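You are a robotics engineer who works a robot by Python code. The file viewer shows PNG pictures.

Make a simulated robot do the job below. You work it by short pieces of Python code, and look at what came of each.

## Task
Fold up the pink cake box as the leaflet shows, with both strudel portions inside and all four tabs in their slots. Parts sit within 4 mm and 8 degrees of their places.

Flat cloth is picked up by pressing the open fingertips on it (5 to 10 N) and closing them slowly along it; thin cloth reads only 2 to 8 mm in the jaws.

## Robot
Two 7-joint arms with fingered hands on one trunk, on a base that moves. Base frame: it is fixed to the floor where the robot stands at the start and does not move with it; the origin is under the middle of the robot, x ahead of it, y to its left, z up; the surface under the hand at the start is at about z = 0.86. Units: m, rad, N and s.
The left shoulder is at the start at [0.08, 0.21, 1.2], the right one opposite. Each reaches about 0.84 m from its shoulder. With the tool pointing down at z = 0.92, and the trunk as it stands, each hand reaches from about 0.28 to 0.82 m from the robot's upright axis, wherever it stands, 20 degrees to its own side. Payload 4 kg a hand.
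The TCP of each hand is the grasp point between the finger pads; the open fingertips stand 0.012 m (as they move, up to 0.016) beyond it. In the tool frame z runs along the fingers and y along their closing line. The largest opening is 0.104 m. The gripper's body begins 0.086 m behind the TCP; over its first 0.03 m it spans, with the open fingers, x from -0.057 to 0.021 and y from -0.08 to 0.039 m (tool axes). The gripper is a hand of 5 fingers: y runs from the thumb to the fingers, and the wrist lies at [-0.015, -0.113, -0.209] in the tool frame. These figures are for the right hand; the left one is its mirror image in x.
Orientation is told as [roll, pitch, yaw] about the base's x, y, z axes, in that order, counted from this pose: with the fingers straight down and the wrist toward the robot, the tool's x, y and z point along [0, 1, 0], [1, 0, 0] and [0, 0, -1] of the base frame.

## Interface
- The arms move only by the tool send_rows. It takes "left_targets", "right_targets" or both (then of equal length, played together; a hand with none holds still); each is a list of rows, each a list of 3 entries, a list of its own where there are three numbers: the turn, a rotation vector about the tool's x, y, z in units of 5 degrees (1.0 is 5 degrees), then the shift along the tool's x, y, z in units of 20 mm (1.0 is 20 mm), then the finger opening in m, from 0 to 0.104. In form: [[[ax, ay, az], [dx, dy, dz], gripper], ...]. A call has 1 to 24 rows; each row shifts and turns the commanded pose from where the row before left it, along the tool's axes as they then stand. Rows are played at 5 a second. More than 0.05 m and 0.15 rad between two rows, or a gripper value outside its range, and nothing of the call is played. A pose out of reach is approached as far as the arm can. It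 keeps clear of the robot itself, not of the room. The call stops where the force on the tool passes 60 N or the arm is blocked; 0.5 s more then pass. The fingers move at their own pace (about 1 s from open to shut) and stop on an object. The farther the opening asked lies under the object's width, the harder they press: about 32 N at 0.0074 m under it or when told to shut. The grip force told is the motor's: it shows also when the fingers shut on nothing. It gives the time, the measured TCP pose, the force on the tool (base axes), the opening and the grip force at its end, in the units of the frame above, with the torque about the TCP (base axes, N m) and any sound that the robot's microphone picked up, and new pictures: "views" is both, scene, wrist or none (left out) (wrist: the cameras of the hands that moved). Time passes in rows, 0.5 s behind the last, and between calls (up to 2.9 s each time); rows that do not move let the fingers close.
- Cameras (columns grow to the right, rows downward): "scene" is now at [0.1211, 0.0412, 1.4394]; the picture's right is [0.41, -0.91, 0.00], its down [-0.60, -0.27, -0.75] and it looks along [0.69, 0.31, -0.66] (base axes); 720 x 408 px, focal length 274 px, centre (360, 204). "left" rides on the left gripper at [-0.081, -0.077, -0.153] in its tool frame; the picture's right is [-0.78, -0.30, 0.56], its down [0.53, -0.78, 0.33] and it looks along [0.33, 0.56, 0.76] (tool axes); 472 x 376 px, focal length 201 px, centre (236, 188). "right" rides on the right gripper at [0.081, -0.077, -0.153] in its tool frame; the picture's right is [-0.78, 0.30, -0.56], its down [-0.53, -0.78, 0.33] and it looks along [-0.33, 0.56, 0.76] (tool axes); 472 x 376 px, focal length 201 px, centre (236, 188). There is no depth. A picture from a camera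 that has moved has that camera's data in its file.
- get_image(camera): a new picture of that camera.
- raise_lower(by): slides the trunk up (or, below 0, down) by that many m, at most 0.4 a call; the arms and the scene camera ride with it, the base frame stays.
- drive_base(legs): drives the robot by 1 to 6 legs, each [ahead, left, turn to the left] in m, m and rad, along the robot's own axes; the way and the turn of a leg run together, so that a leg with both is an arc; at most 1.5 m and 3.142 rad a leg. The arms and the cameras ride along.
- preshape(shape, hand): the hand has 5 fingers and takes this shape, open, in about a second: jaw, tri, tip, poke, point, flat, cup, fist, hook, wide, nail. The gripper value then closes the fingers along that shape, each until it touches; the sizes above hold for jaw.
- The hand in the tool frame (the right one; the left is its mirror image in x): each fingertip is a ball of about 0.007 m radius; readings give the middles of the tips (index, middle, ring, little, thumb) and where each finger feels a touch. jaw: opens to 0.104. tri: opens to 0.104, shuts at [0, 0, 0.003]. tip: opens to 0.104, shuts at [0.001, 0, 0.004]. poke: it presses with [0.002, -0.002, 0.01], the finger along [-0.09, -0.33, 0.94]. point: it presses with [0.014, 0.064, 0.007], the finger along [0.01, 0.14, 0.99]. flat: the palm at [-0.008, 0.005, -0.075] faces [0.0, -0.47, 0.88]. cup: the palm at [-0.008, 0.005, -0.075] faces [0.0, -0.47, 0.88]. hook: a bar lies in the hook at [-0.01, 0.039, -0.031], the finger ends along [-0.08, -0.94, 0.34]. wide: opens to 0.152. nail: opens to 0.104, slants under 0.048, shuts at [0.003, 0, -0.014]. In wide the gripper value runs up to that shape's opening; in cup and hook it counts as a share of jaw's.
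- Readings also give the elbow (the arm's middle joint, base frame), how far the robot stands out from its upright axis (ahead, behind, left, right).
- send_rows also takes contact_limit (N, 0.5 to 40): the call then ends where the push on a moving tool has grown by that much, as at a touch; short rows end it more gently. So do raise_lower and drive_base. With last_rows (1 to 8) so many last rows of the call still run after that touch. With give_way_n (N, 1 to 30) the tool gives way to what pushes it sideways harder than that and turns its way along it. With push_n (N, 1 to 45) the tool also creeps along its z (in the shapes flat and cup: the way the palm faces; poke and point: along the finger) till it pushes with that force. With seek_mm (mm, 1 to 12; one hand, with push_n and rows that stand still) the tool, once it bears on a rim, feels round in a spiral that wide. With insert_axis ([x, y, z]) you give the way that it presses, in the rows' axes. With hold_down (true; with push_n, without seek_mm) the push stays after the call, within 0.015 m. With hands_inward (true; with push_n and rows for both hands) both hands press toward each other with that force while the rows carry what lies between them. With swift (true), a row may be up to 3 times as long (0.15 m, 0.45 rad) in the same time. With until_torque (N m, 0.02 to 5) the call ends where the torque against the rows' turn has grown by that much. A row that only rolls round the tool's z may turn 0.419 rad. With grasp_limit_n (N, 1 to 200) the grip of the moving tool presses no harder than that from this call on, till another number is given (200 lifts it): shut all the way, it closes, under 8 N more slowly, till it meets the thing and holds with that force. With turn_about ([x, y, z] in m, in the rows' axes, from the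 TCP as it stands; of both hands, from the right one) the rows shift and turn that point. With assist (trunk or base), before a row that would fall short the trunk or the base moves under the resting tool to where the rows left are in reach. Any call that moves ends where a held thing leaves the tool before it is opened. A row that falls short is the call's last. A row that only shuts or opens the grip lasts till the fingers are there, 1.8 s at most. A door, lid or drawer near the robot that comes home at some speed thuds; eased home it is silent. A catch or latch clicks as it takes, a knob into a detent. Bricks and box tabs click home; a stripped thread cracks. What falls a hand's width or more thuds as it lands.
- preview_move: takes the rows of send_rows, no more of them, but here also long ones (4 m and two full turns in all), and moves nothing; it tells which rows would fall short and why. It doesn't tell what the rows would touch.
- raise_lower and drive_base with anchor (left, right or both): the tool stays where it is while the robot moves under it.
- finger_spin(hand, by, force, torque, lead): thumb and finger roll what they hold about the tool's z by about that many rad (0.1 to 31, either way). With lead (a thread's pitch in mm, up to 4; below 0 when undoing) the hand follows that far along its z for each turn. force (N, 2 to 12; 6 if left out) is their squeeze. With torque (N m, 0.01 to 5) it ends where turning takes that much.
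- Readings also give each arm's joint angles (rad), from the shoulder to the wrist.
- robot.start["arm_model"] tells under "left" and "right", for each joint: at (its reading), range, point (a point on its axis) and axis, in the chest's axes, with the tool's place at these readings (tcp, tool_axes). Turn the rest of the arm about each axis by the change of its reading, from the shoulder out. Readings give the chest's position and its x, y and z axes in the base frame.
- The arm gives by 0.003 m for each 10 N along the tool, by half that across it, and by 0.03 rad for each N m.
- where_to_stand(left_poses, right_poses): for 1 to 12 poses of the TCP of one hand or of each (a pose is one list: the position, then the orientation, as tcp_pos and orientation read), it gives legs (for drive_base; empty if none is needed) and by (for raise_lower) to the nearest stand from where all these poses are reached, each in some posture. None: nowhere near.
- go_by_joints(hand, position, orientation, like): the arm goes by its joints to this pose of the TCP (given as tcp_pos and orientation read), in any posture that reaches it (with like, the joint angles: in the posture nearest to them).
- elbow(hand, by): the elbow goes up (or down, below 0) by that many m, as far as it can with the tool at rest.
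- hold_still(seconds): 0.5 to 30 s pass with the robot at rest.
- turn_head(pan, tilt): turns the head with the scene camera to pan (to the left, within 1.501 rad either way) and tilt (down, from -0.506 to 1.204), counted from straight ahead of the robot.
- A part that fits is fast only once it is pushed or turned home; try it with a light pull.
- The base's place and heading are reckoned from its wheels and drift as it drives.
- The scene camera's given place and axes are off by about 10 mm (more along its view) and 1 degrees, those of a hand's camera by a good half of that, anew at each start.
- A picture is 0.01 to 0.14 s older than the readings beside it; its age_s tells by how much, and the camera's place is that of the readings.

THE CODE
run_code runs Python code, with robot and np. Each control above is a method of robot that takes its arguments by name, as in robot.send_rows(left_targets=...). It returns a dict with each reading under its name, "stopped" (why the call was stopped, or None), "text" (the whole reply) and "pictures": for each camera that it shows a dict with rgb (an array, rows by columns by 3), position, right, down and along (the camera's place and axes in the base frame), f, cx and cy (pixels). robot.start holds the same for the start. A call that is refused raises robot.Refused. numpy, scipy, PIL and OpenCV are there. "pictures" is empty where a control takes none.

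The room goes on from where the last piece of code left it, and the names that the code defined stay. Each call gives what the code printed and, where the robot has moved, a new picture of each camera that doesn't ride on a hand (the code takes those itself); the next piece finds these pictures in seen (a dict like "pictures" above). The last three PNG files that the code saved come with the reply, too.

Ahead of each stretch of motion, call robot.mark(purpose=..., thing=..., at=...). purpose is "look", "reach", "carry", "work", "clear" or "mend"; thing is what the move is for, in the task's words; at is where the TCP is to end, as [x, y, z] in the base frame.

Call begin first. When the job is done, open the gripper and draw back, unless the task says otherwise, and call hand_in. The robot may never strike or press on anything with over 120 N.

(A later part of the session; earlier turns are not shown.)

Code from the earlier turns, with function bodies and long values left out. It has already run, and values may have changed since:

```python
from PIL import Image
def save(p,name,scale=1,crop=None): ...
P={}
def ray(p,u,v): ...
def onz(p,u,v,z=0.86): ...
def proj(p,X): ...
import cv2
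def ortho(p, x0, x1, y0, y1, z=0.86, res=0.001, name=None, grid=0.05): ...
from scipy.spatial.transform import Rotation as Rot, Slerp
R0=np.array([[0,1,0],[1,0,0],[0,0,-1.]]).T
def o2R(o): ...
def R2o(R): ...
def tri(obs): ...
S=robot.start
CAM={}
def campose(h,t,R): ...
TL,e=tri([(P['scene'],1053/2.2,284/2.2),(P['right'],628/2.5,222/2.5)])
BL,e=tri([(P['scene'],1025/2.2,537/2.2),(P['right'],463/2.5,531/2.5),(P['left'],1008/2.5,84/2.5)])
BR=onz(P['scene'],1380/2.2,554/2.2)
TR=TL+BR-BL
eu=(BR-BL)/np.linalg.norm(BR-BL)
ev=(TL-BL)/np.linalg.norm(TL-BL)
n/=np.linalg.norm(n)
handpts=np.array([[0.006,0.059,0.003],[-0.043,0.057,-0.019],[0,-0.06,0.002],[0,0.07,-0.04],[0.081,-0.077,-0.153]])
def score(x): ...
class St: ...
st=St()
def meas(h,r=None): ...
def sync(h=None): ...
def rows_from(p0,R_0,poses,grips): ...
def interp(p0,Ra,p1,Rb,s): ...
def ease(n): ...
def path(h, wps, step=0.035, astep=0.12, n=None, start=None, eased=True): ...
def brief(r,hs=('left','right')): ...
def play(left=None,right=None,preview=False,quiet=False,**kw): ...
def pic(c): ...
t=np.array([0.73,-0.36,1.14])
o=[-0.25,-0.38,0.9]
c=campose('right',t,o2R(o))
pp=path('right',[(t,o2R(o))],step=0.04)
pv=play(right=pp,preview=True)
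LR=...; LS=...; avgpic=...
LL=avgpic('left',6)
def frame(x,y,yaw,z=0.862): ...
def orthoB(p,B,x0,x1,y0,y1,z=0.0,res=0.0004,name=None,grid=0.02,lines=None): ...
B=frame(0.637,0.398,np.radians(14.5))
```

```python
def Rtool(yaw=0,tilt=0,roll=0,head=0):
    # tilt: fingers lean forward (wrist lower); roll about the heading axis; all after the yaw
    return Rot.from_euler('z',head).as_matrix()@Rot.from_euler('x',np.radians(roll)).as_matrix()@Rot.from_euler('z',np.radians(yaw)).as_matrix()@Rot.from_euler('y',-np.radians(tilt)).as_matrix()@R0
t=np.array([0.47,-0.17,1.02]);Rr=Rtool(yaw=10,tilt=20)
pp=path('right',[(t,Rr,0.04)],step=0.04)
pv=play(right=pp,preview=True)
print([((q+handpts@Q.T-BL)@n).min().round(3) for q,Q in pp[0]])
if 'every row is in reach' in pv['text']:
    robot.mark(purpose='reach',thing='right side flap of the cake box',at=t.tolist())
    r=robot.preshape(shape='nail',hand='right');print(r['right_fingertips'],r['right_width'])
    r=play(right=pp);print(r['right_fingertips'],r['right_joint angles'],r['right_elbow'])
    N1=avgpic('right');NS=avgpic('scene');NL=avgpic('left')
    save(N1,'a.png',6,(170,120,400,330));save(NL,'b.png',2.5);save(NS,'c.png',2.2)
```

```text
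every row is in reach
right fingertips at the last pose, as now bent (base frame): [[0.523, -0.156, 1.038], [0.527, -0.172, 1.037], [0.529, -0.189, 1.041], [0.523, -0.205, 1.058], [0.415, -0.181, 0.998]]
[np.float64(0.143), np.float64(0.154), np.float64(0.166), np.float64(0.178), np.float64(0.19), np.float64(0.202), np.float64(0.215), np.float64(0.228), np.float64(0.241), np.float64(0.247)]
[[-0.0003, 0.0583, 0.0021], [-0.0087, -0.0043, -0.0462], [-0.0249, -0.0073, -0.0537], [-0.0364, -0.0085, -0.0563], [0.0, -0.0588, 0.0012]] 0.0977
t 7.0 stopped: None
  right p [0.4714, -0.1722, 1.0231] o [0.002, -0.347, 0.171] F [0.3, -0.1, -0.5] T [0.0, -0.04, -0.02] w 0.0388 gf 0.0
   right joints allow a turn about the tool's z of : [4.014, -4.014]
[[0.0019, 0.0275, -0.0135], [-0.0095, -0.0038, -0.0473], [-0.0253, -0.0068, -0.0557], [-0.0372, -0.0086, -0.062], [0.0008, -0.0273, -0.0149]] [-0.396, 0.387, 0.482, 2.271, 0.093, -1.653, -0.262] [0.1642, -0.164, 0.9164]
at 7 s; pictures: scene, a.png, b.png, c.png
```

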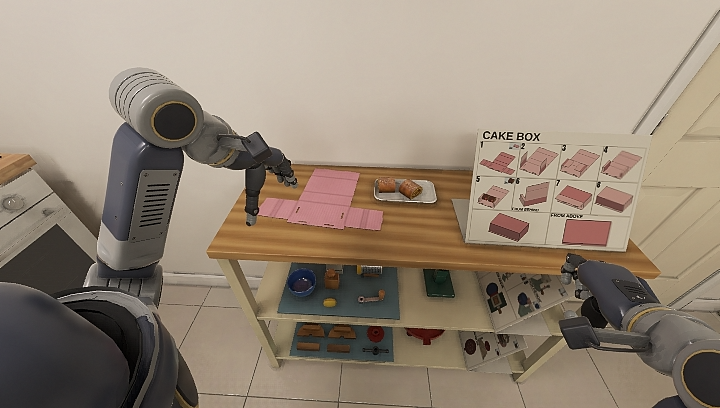

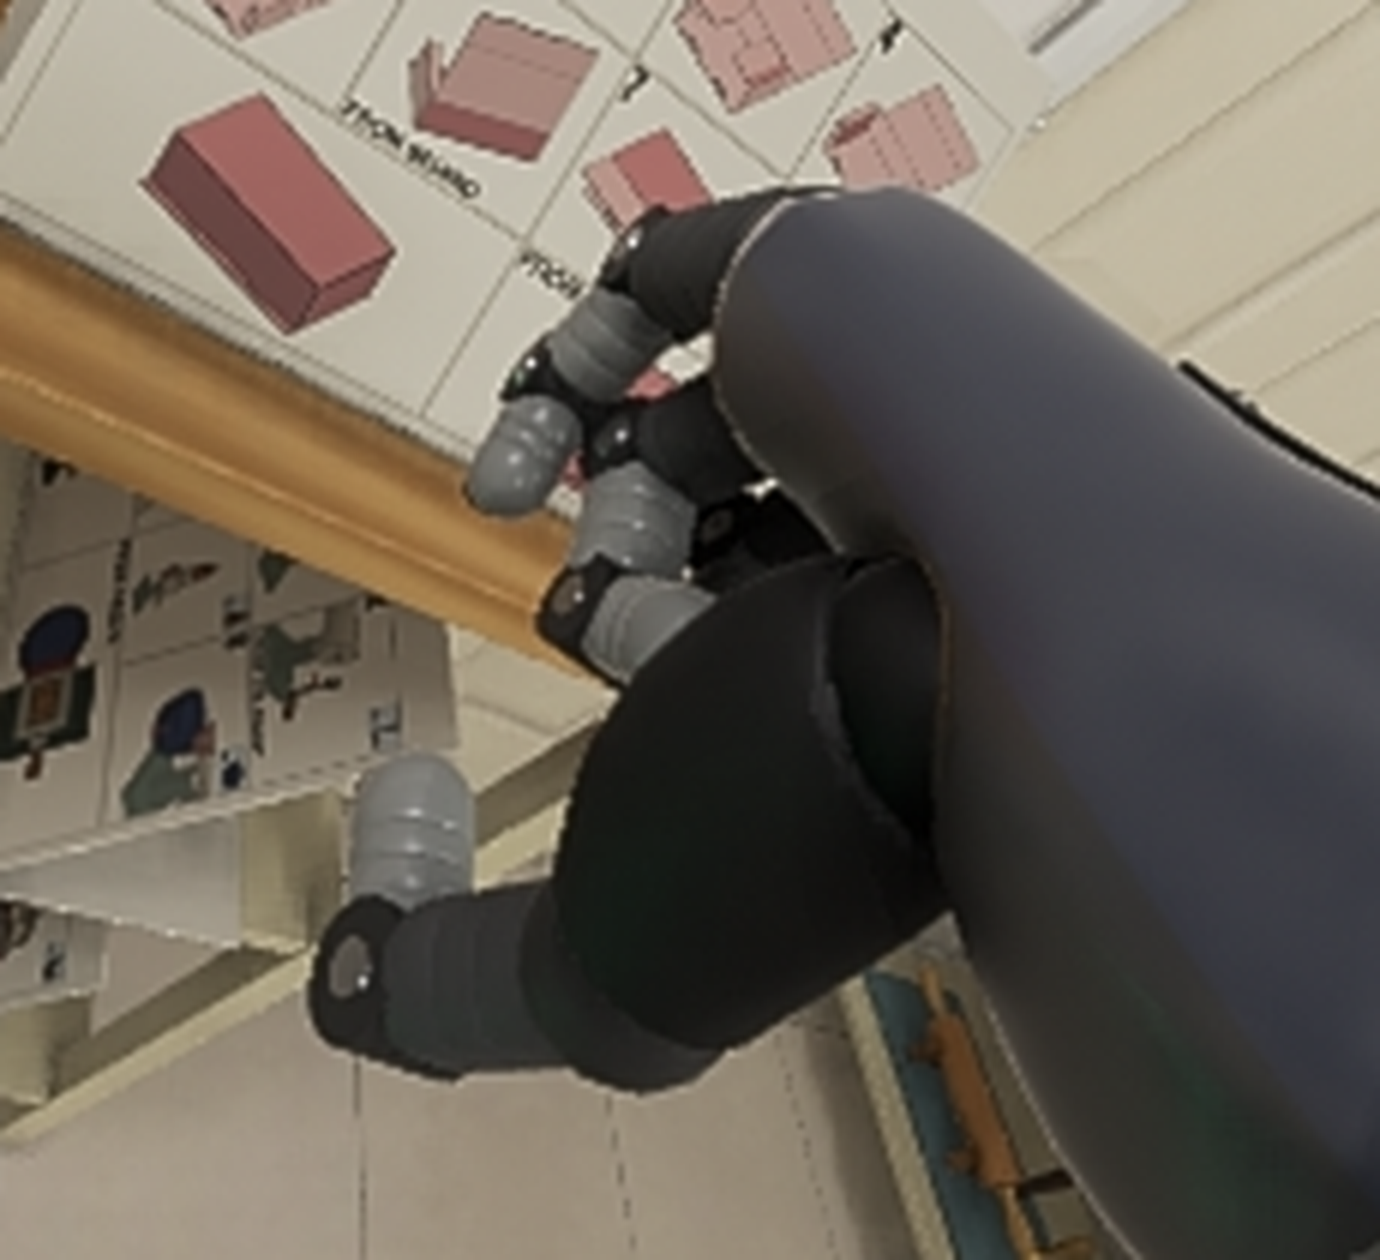

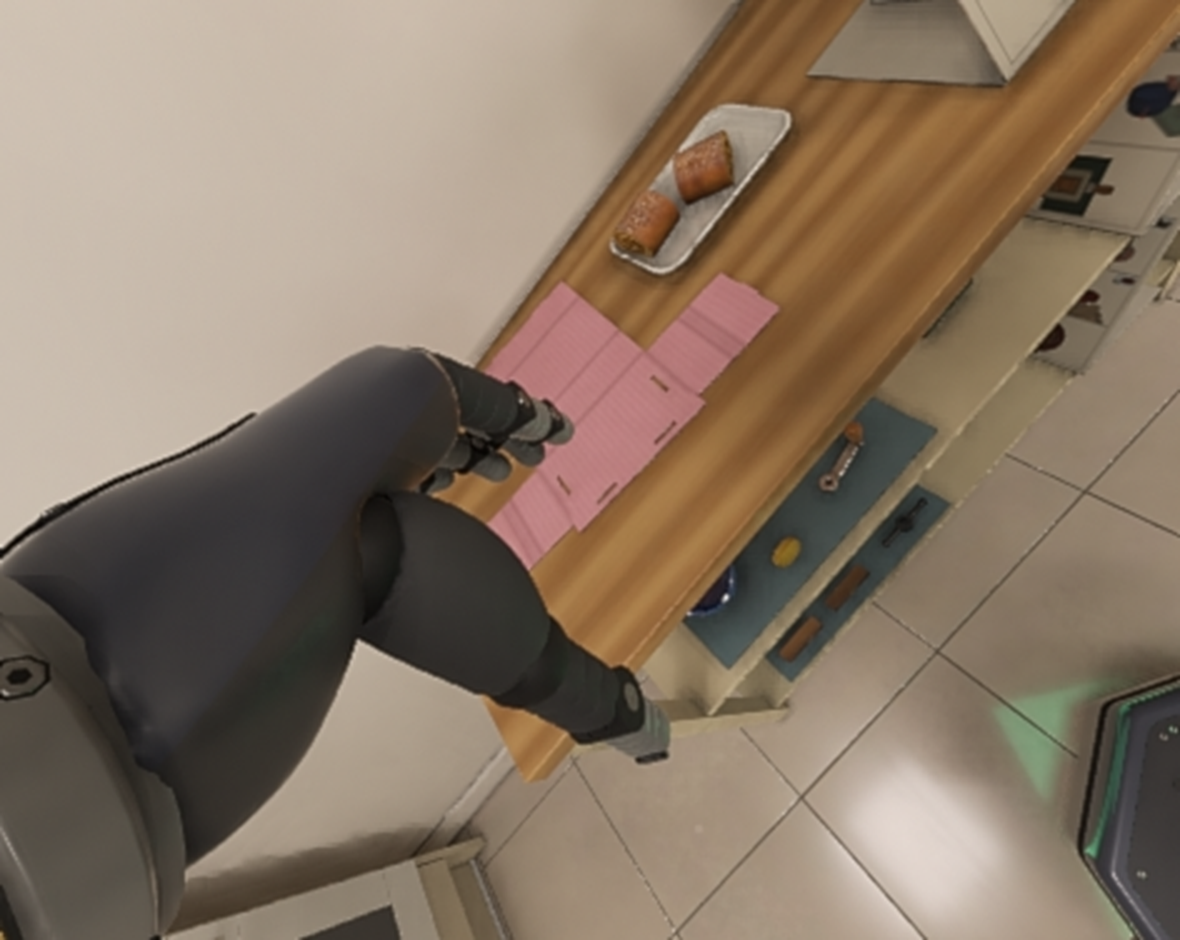

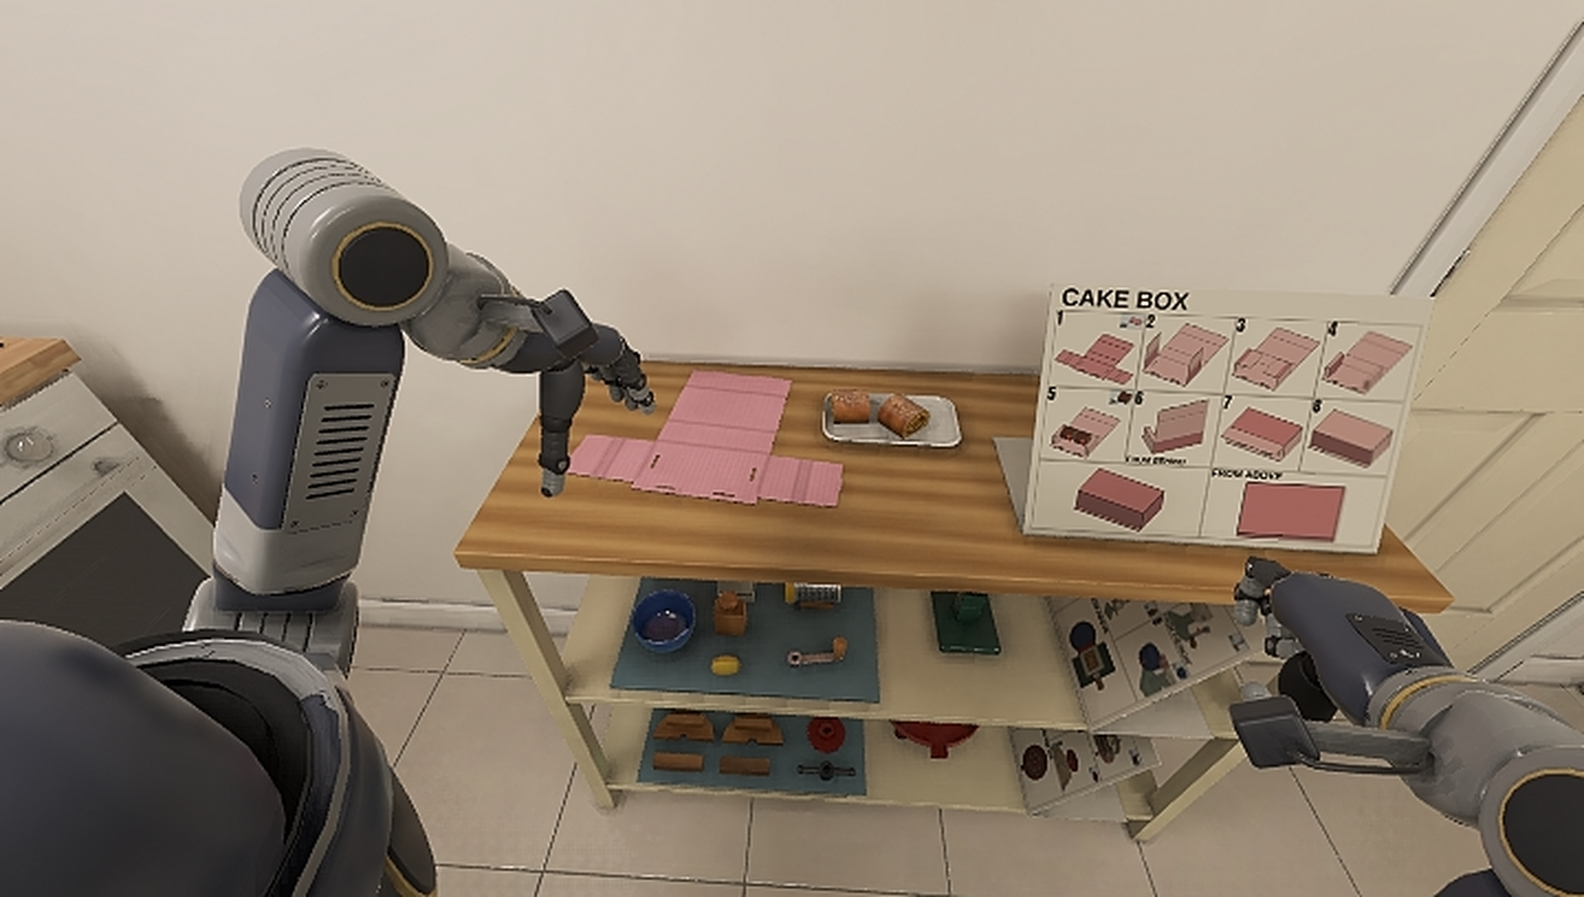

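```python
def toolplane(p,h,name,x=0.0,res=0.00015,ext=(-0.09,0.09,-0.10,0.03),tips=None):
    c,M=CAM[h];cam=dict(position=c,right=M[:,0],down=M[:,1],along=M[:,2],f=200.7,cx=236,cy=188)
    Y,Z=np.meshgrid(np.arange(ext[0],ext[1],res),np.arange(ext[2],ext[3],res))
    uv=proj(cam,np.stack([np.full_like(Y,x),Y,Z],-1)).astype('float32')
    im=cv2.remap(np.asarray(p['rgb']).astype('uint8'),uv[...,0]-0.5,uv[...,1]-0.5,cv2.INTER_CUBIC)
    im=np.ascontiguousarray((255*(im/255.)**0.6).astype('uint8'))
    for y in np.arange(ext[0],ext[1],0.01):
        cc=int((y-ext[0])/res);cv2.line(im,(cc,0),(cc,10),(255,0,0),1);cv2.putText(im,'%d'%round(y*1000),(cc-10,24),0,0.45,(255,0,0),1)
    for z in np.arange(ext[2],ext[3],0.01):
        rr=int((z-ext[2])/res);cv2.line(im,(0,rr),(10,rr),(255,0,0),1);cv2.putText(im,'%d'%round(z*1000),(12,rr+4),0,0.45,(255,0,0),1)
    if tips is not None:
        for t in tips:
            t=np.array(t);q=c+(t-c)*(x-c[0])/(t[0]-c[0])
            cv2.circle(im,(int((q[1]-ext[0])/res),int((q[2]-ext[2])/res)),4,(0,255,0),-1)
    Image.fromarray(im).save(name)
toolplane(N1,'right','a.png',tips=st.r['right_fingertips'],ext=(-0.09,0.09,-0.10,0.03))
toolplane(LR,'right','b.png',tips=S['right_fingertips'],ext=(-0.09,0.09,-0.10,0.04))
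toolplane(LL,'left','c.png',tips=S['left_fingertips'],ext=(-0.09,0.09,-0.10,0.04))
```

```text
at 7 s; pictures: a.png, b.png, c.png
```

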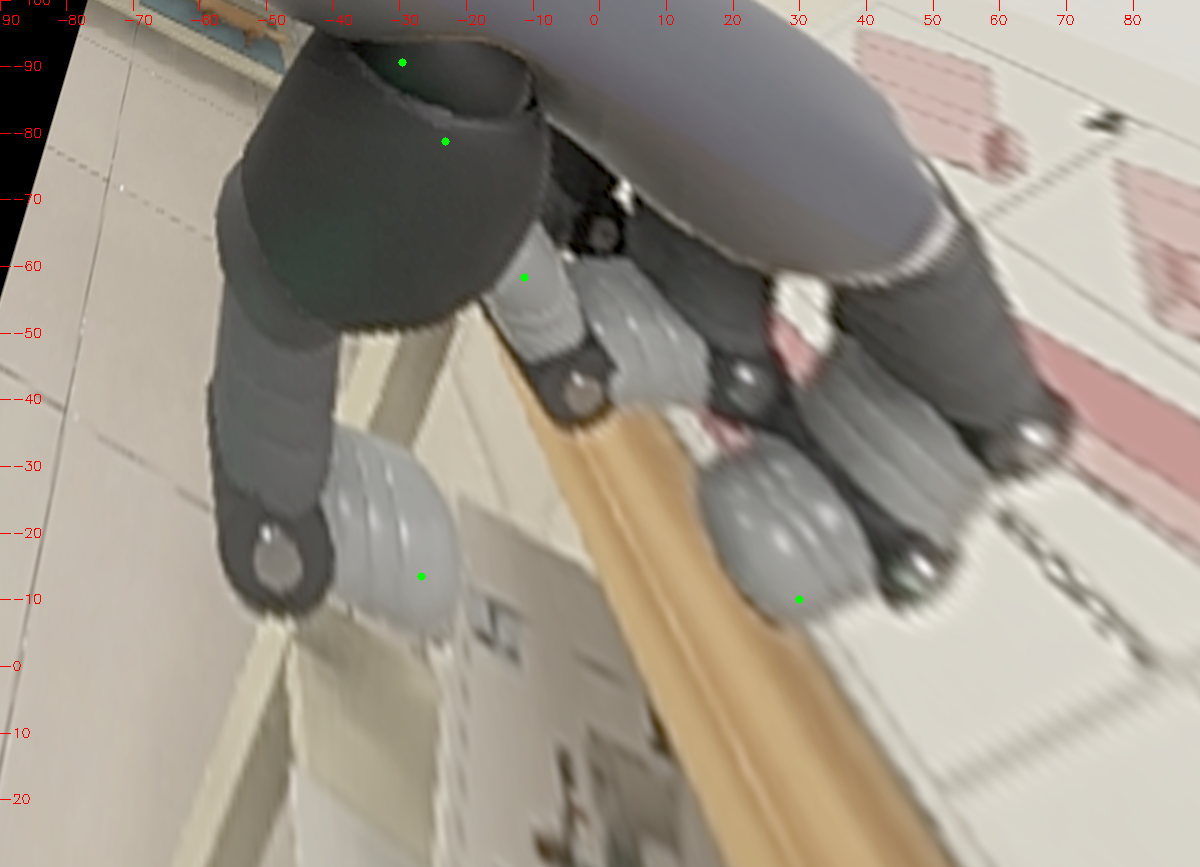

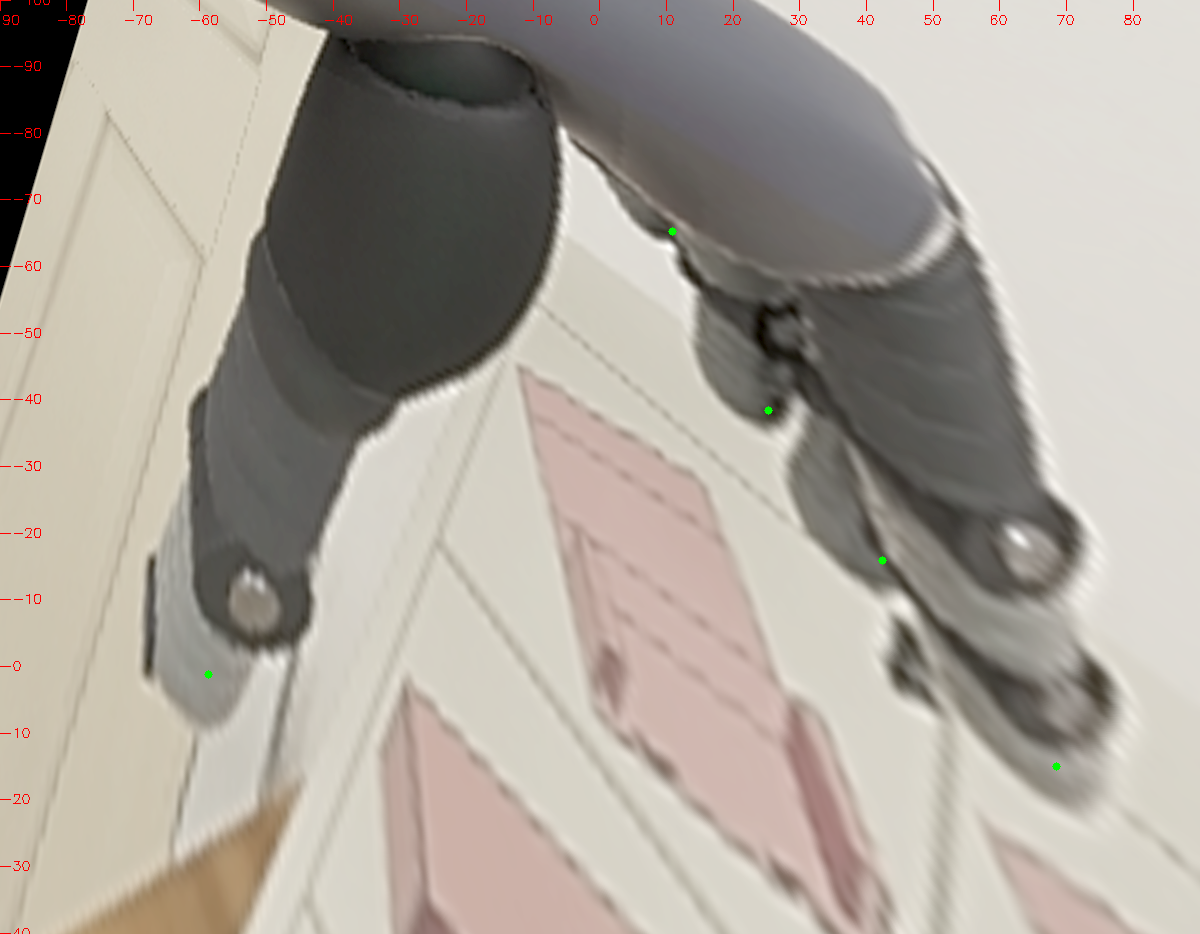

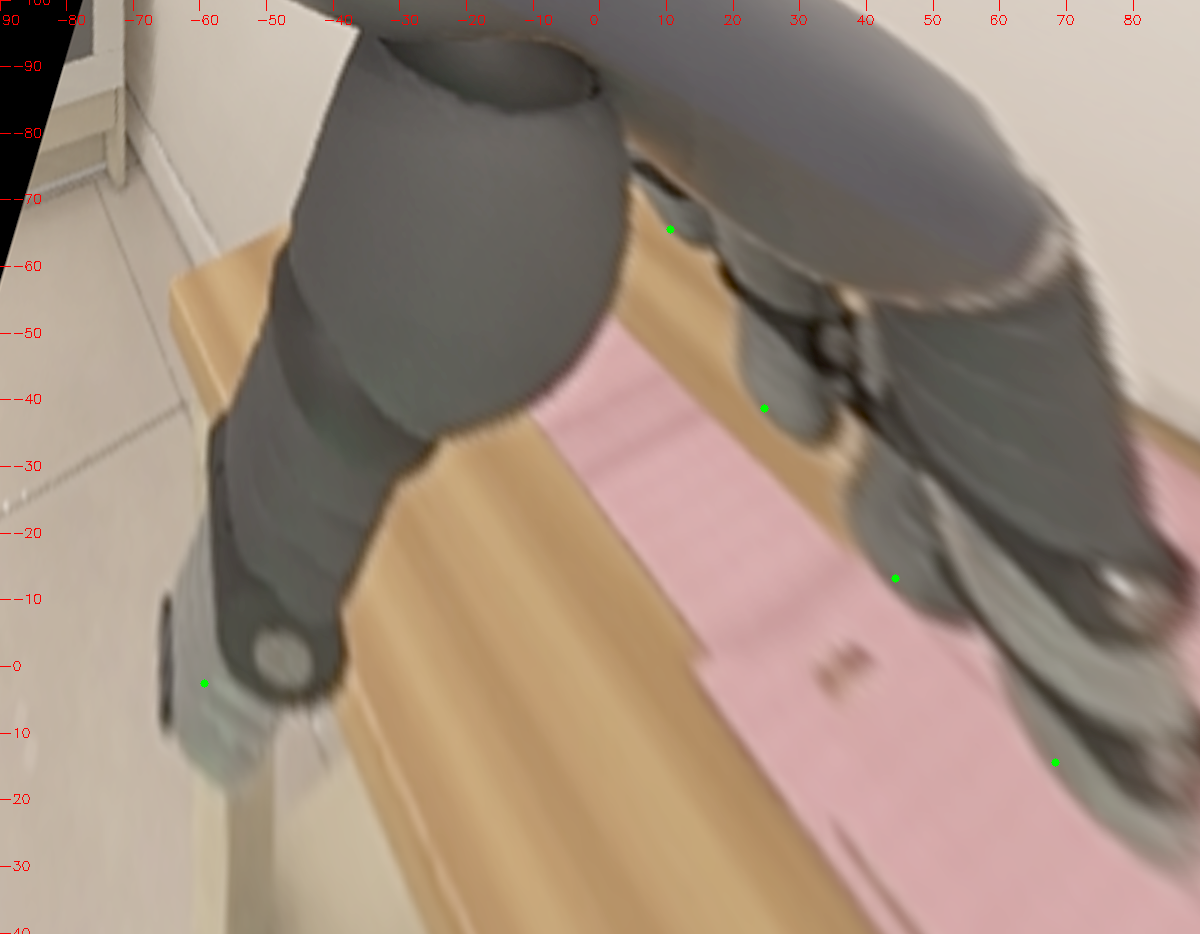

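```python
print('stove corner',onz(LS,35,160,0.9),onz(LS,35,160,0.8))
x0,y0,h0=st.r['robot x, y, heading']
HD=np.radians(14.5)
tgt=np.array([0.637,0.398])-0.55*np.array([np.cos(HD),np.sin(HD)])
th=HD-h0;d=Rot.from_euler('z',-h0).as_matrix()[:2,:2]@(tgt-[x0,y0])
V=np.array([[np.sin(th),-(1-np.cos(th))],[1-np.cos(th),np.sin(th)]])/th
leg=list(np.linalg.solve(V,d))+[th];print(leg)
robot.mark(purpose='reach',thing='pink cake box',at=[0.60,0.21,1.02])
r=robot.drive_base(legs=[[float(x) for x in leg]]);st.r=r;sync();brief(r);print(r['robot x, y, heading'],r['stands out'])
robot.mark(purpose='look',thing='pink cake box',at=r['right_tcp_pos'])
r=robot.turn_head(pan=0.0,tilt=0.9);st.r=r;sync()
S2=avgpic('scene');R2=avgpic('right');L2=avgpic('left')
save(S2,'a.png',2.2);save(R2,'b.png',2.5);save(L2,'c.png',2.5)
print({k:v for k,v in S2.items() if k!='rgb'})
```

```text
stove corner [0.4215 1.4795 0.9   ] [0.4771 1.7464 0.8   ]
[np.float64(0.13192258155307282), np.float64(0.2461723728213094), np.float64(0.2560727415391778)]
t 9.4 stopped: None
  left p [0.4143, 0.6818, 1.0986] o [-0.005, 0.005, 0.246] F [0.2, -0.2, 0.1] T [0.0, 0.02, 0.02] w 0.1038 gf 0.0
  right p [0.5982, 0.2003, 1.0225] o [0.001, -0.348, 0.419] F [-0.6, -0.8, 0.5] T [-0.04, -0.01, 0.02] w 0.0388 gf 0.2
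[0.0978, 0.2509, 0.245] [0.519, 0.27, 0.526, 0.292]
{'position': array([0.2131, 0.2791, 1.4221]), 'right': array([ 0.2451, -0.9695,  0.0009]), 'down': array([-0.7615, -0.1931, -0.6187]), 'along': array([ 0.6   ,  0.1509, -0.7856]), 'f': 274.2, 'cx': 360.0, 'cy': 204.0, 'age_s': 0.026}
at 11 s; pictures: scene, a.png, b.png, c.png
```

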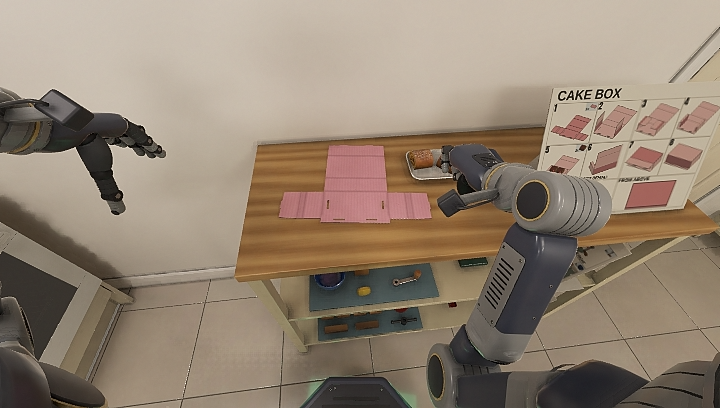

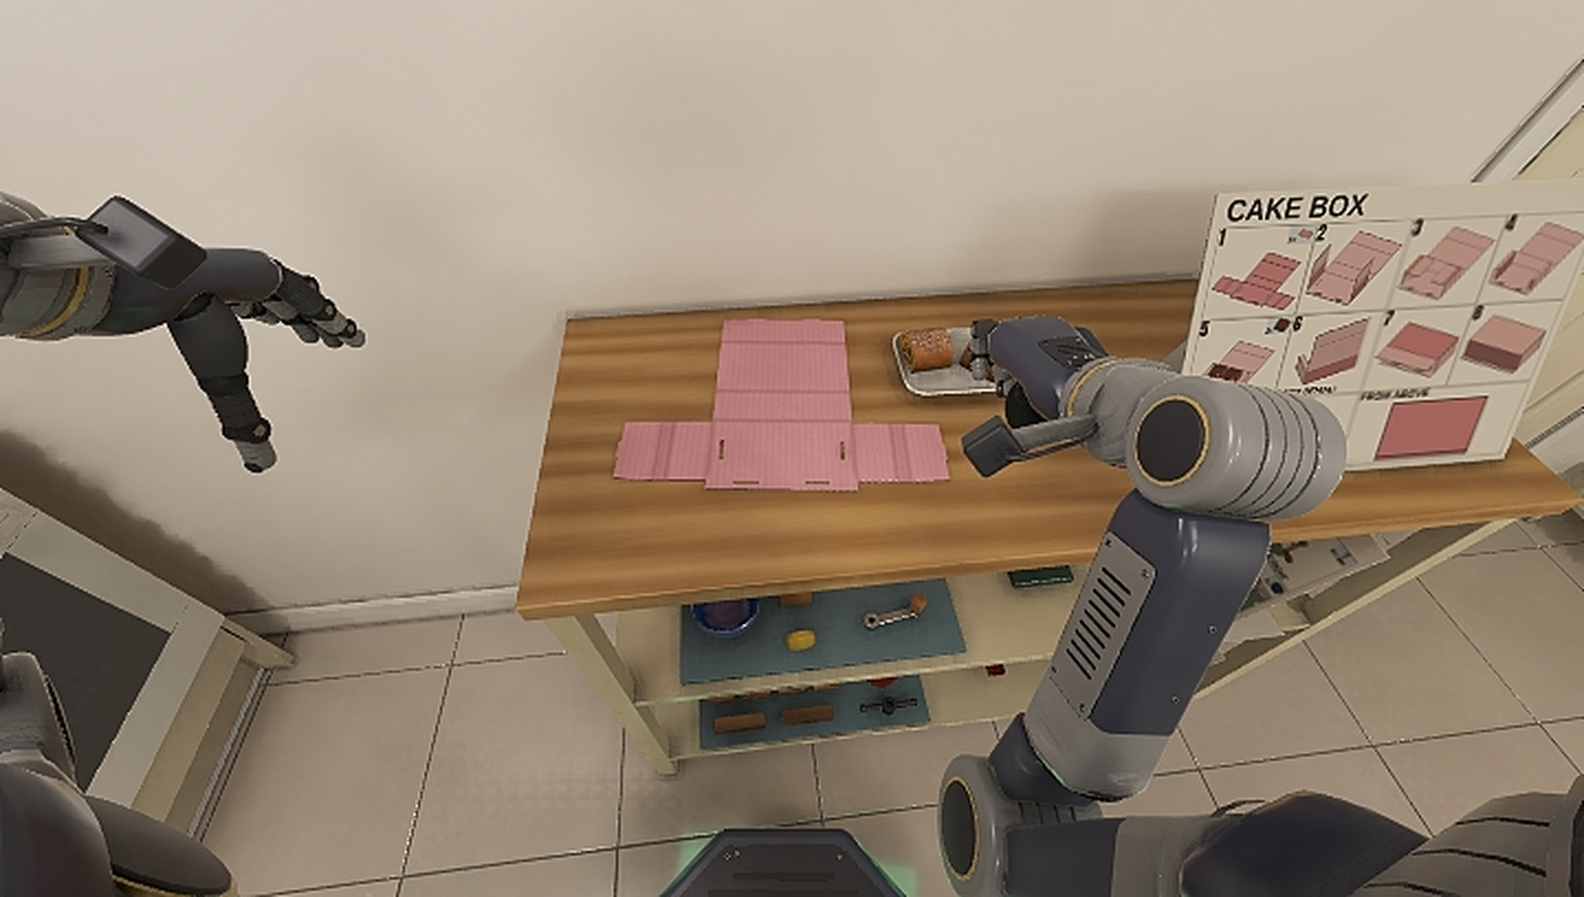

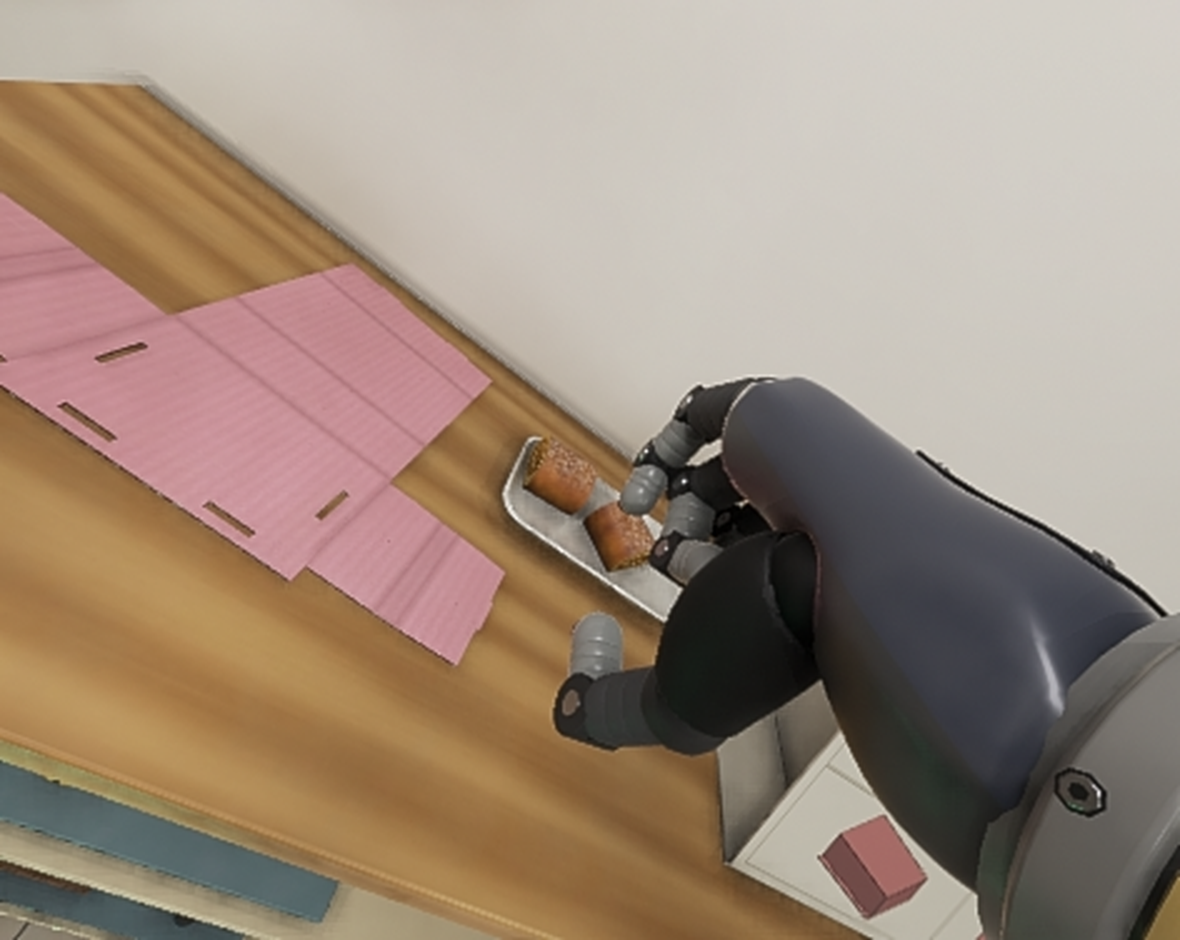

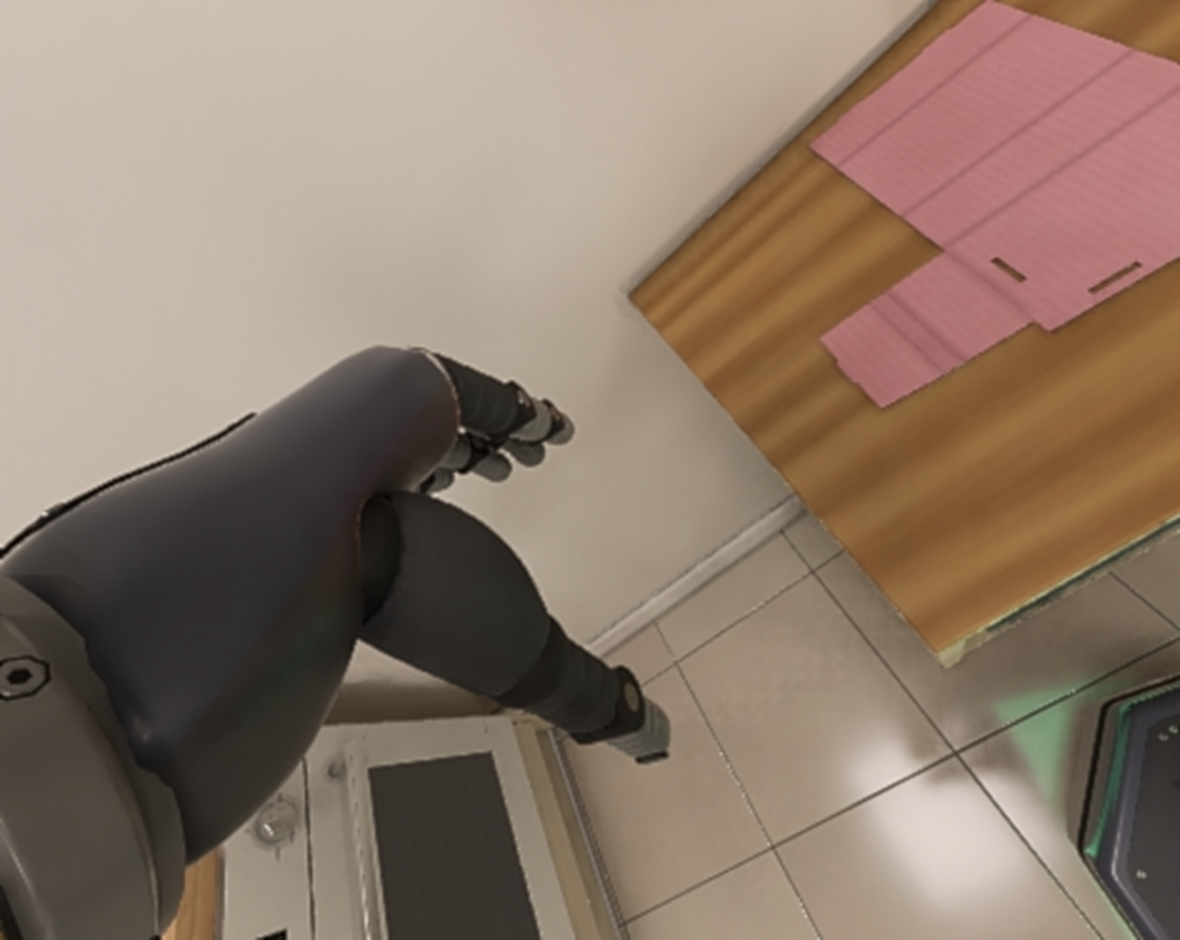

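```python
from scipy.optimize import least_squares
from scipy.ndimage import map_coordinates, gaussian_filter
def corr(p,x):
    # x: 3 shift (camera axes), 3 rotation (camera axes)
    M=np.stack([p['right'],p['down'],p['along']],1).astype(float)
    U,_,Vt=np.linalg.svd(M);M=U@Vt
    q=dict(p);q['position']=np.array(p['position'])+M@x[:3];M=M@Rot.from_rotvec(x[3:6]).as_matrix()
    q['right'],q['down'],q['along']=M.T;return q
def blank_edges(d):
    hw,xf,xb,fa,fb,ta,L,xe=d
    E=[((xf,-hw),(xf,hw)),((xb+.005,hw),(xe,hw)),((xb+.005,-hw),(xe,-hw)),((xe,-hw),(xe,-0.058)),((xe,hw),(xe,0.058)),((xe,-.022),(xe,.022))]
    for s in (1,-1):
        E+=[((fa,s*(hw+.003)),(fa,s*(hw+0.061))),((fb,s*(hw+.003)),(fb,s*(hw+0.061))),
            ((fa,s*(hw+0.061)),(fa+ta,s*(hw+L))),((fb,s*(hw+0.061)),(fb-ta,s*(hw+L))),
            ((fa+ta,s*(hw+L)),(-0.014,s*(hw+L))),((fb-ta,s*(hw+L)),(0.014,s*(hw+L)))]
    return np.array(E)
d0=np.array([0.086,-0.055,0.047,-0.0435,0.0435,0.0015,0.105,0.236])
VIEWS=[('left',LL,0),('right',P['right'],0),('scene',LS,0),('right',LR,0),('scene',S2,1),('right',R2,1),('left',L2,1)]
cams=['left','right','scene']
def unpack(x):
    return dict(zip(cams,x[:18].reshape(3,6))),x[18:21],x[21:24],x[24],x[25:33]
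def W_of(x,k,pts):
    C,b,od,z,d=unpack(x);b=b+(od if k==0 else 0)
    o,R=frame(b[0],b[1],b[2],z)
    return np.concatenate([pts,np.zeros(pts.shape[:-1]+(1,))],-1)@R.T+o
x=np.r_[np.zeros(18),0.636,0.398,HD,0,0,0,0.862,d0]
sig=np.r_[[.004,.004,.006,.008,.008,.008]*2,[.007,.007,.012,.014,.014,.014],1,1,1,.004,.004,.006,0.01,[0.01]*8]
xp=x.copy()
def samples(d):
    E=blank_edges(d0);out=[]
    for i,(a,b) in enumerate(E):
        m=max(2,int(np.linalg.norm(b-a)/0.008))
        out+=[(i,s) for s in (np.arange(m)+0.5)/m*0.84+0.08]
    return np.array([o[0] for o in out]),np.array([o[1] for o in out])
EI,ES=samples(d0)
def pts_of(d,ds=0):
    E=blank_edges(d);return E[EI,0]+(E[EI,1]-E[EI,0])*(ES+ds)[:,None]
def pinkness(p):
    a=np.asarray(p['rgb'],float);return a[...,2],a
def measure(x,rng):
    C,b,od,z,d=unpack(x);M=[]
    for c,p,k in VIEWS:
        q=corr(p,C[c]);uv=proj(q,W_of(x,k,pts_of(d)));tg=proj(q,W_of(x,k,pts_of(d,0.02)))-uv
        tg/=np.linalg.norm(tg,axis=1)[:,None];nn=np.stack([-tg[:,1],tg[:,0]],1)
        a=np.asarray(p['rgb'],float);s=np.arange(-rng,rng+.01,0.25)
        def samp(ch,off):
            return np.mean([map_coordinates(ch,[(uv[:,1:2]+nn[:,1:2]*(s+off)+tg[:,1:2]*j)-.5,(uv[:,0:1]+nn[:,0:1]*(s+off)+tg[:,0:1]*j)-.5],order=1,mode='constant') for j in(-1,0,1)],0)
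        pk=a[...,2]-a[...,1]+0.3*(a[...,0]-a[...,1]);Bc=a[...,2]
        g=samp(Bc,0.6)-samp(Bc,-0.6)
        pa=samp(pk,2);pb=samp(pk,-2);ra=samp(a[...,0]-a[...,2],2);rb=samp(a[...,0]-a[...,2],-2)
        ok=((g>0)&(pa>10)&(pb<0)&(rb>25))|((g<0)&(pb>10)&(pa<0)&(ra>25))
        G_=np.abs(g)*ok;j=G_.argmax(1);val=G_.max(1)
        off=np.array([np.sum((w:=np.maximum(0,G_[i,max(0,j[i]-4):j[i]+5]-0.5*val[i]))*s[max(0,j[i]-4):j[i]+5])/(w.sum()+1e-9) for i in range(len(j))])
        good=(val>18)&(uv[:,0]>4)&(uv[:,1]>4)&(uv[:,0]<a.shape[1]-4)&(uv[:,1]<a.shape[0]-4)
        M.append((good,uv+nn*off[:,None],nn))
    return M
def resid(x,M,split=False):
    C,b,od,z,d=unpack(x);out=[]
    for (c,p,k),(good,m,nn) in zip(VIEWS,M):
        uv=proj(corr(p,C[c]),W_of(x,k,pts_of(d)));out.append((((uv-m)*nn).sum(1))[good])
    if split: return out
    return np.r_[np.concatenate(out)/0.8,(x-xp)/sig]
for rng in (8,6,4,2.5,2):
    M=measure(x,rng);x=least_squares(resid,x,args=(M,),loss='soft_l1',x_scale=sig.clip(0,0.02)).x
    print([(len(o),round(float(np.std(o)),2)) for o in resid(x,M,True)])
print(unpack(x))
```

```text
[(96, 0.17), (58, 0.11), (125, 0.74), (38, 1.74), (130, 0.21), (118, 1.7), (88, 0.74)]
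[(98, 0.15), (59, 0.11), (128, 0.55), (39, 0.14), (132, 0.2), (120, 0.09), (91, 0.13)]
[(98, 0.15), (59, 0.11), (127, 0.17), (39, 0.14), (133, 0.2), (120, 0.09), (91, 0.12)]
[(98, 0.15), (59, 0.11), (127, 0.17), (39, 0.14), (133, 0.21), (120, 0.09), (91, 0.12)]
[(98, 0.15), (59, 0.11), (127, 0.17), (39, 0.14), (133, 0.21), (120, 0.09), (91, 0.12)]
({'left': array([ 0.    ,  0.0031,  0.0037, -0.0011,  0.0053,  0.0051]), 'right': array([-0.0012, -0.0018,  0.0004, -0.0022,  0.0017, -0.0007]), 'scene': array([ 0.0032,  0.0116,  0.0024,  0.0072,  0.0083, -0.0072])}, array([0.6297, 0.3865, 0.2479]), array([0.0012, 0.0057, 0.003 ]), np.float64(0.8607924874113658), array([ 0.0845, -0.0546,  0.047 , -0.0423,  0.0435,  0.0019,  0.1049,
        0.2344]))
at 11 s; pictures: none, as the robot has not moved
```

```python
CC,bb,od,ZT,dd=unpack(x)
B=frame(bb[0],bb[1],bb[2],ZT)
def cp(c,p): return corr(p,CC[c])
def projc(p,X): return proj(p,X)
def orthoB(p,B,x0,x1,y0,y1,z=0.0,res=0.0004,name=None,grid=0.02,lines=None):
    o,R=B
    xs=np.arange(x1,x0,-res); ys=np.arange(y1,y0,-res)
    X,Y=np.meshgrid(xs,ys,indexing='ij')
    W=np.stack([X,Y,np.full_like(X,z)],-1)@R.T+o
    uv=(proj(p,W)-0.5).astype('float32')
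    im=np.ascontiguousarray(cv2.remap(np.asarray(p['rgb']).astype('uint8'),uv[...,0],uv[...,1],cv2.INTER_CUBIC))
    for x in np.arange(np.ceil(x0/grid)*grid,x1,grid):
        r=int(round((x1-x)/res)); cv2.line(im,(0,r),(12,r),(0,255,255),1); cv2.putText(im,'%d'%round(x*1000),(14,r+4),0,0.4,(0,0,255),1)
    for y in np.arange(np.ceil(y0/grid)*grid,y1,grid):
        c=int(round((y1-y)/res)); cv2.line(im,(c,0),(c,12),(0,255,255),1); cv2.putText(im,'%d'%round(y*1000),(c-12,24),0,0.4,(0,0,255),1)
    if lines is not None:
        for a,b in lines:
            cv2.line(im,(int(round((y1-a[1])/res)),int(round((x1-a[0])/res))),(int(round((y1-b[1])/res)),int(round((x1-b[0])/res))),(0,255,0),1)
    if name: Image.fromarray(im).save(name)
    return im
orthoB(cp('right',R2),B,-0.07,0.12,-0.21,0.11,res=0.0002,grid=0.01,name='a.png')
def view(p,name,crop=None,scale=4,pts=None,lines=None,balls=None,gamma=1.0):
    a=np.asarray(p['rgb']).astype('uint8')
    if gamma!=1: a=(255*(a/255.)**gamma).astype('uint8')
    if crop is None: crop=(0,0,a.shape[1],a.shape[0])
    im=Image.fromarray(a).crop(crop);im=np.array(im.resize((int(im.width*scale),int(im.height*scale)),Image.BICUBIC))
    T=lambda X:tuple(int(v) for v in np.clip(np.round((proj(p,X)-crop[:2])*scale),-9000,9000))
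    for X in (pts if pts is not None else []): cv2.circle(im,T(X),3,(0,255,0),-1)
    for a_,b_ in (lines if lines is not None else []): cv2.line(im,T(a_),T(b_),(0,255,0),1,cv2.LINE_AA)
    for X,rad in (balls or []):
        v=X-p['position'];v/=np.linalg.norm(v);e1=np.cross(v,[0,0,1.]);e1/=np.linalg.norm(e1);e2=np.cross(v,e1)
        cv2.polylines(im,[np.array([T(X+rad*(e1*np.cos(k)+e2*np.sin(k))) for k in np.linspace(0,6.283,30)])],True,(0,255,255),1,cv2.LINE_AA)
    if name: Image.fromarray(im).save(name)
    return im
def tipsW(h,r=None):
    r=r or st.r;t,R=meas(h,r);return t+np.array(r[h+'_fingertips'])@R.T
view(cp('right',R2),'b.png',(200,150,330,310),8,balls=[(X,0.007) for X in tipsW('right')[[0,4]]],gamma=0.7)
view(cp('left',L2),'c.png',(160,140,290,320),7,balls=[(X,0.007) for X in tipsW('left')],gamma=0.7);
```

```text
at 11 s; pictures: a.png, b.png, c.png
```

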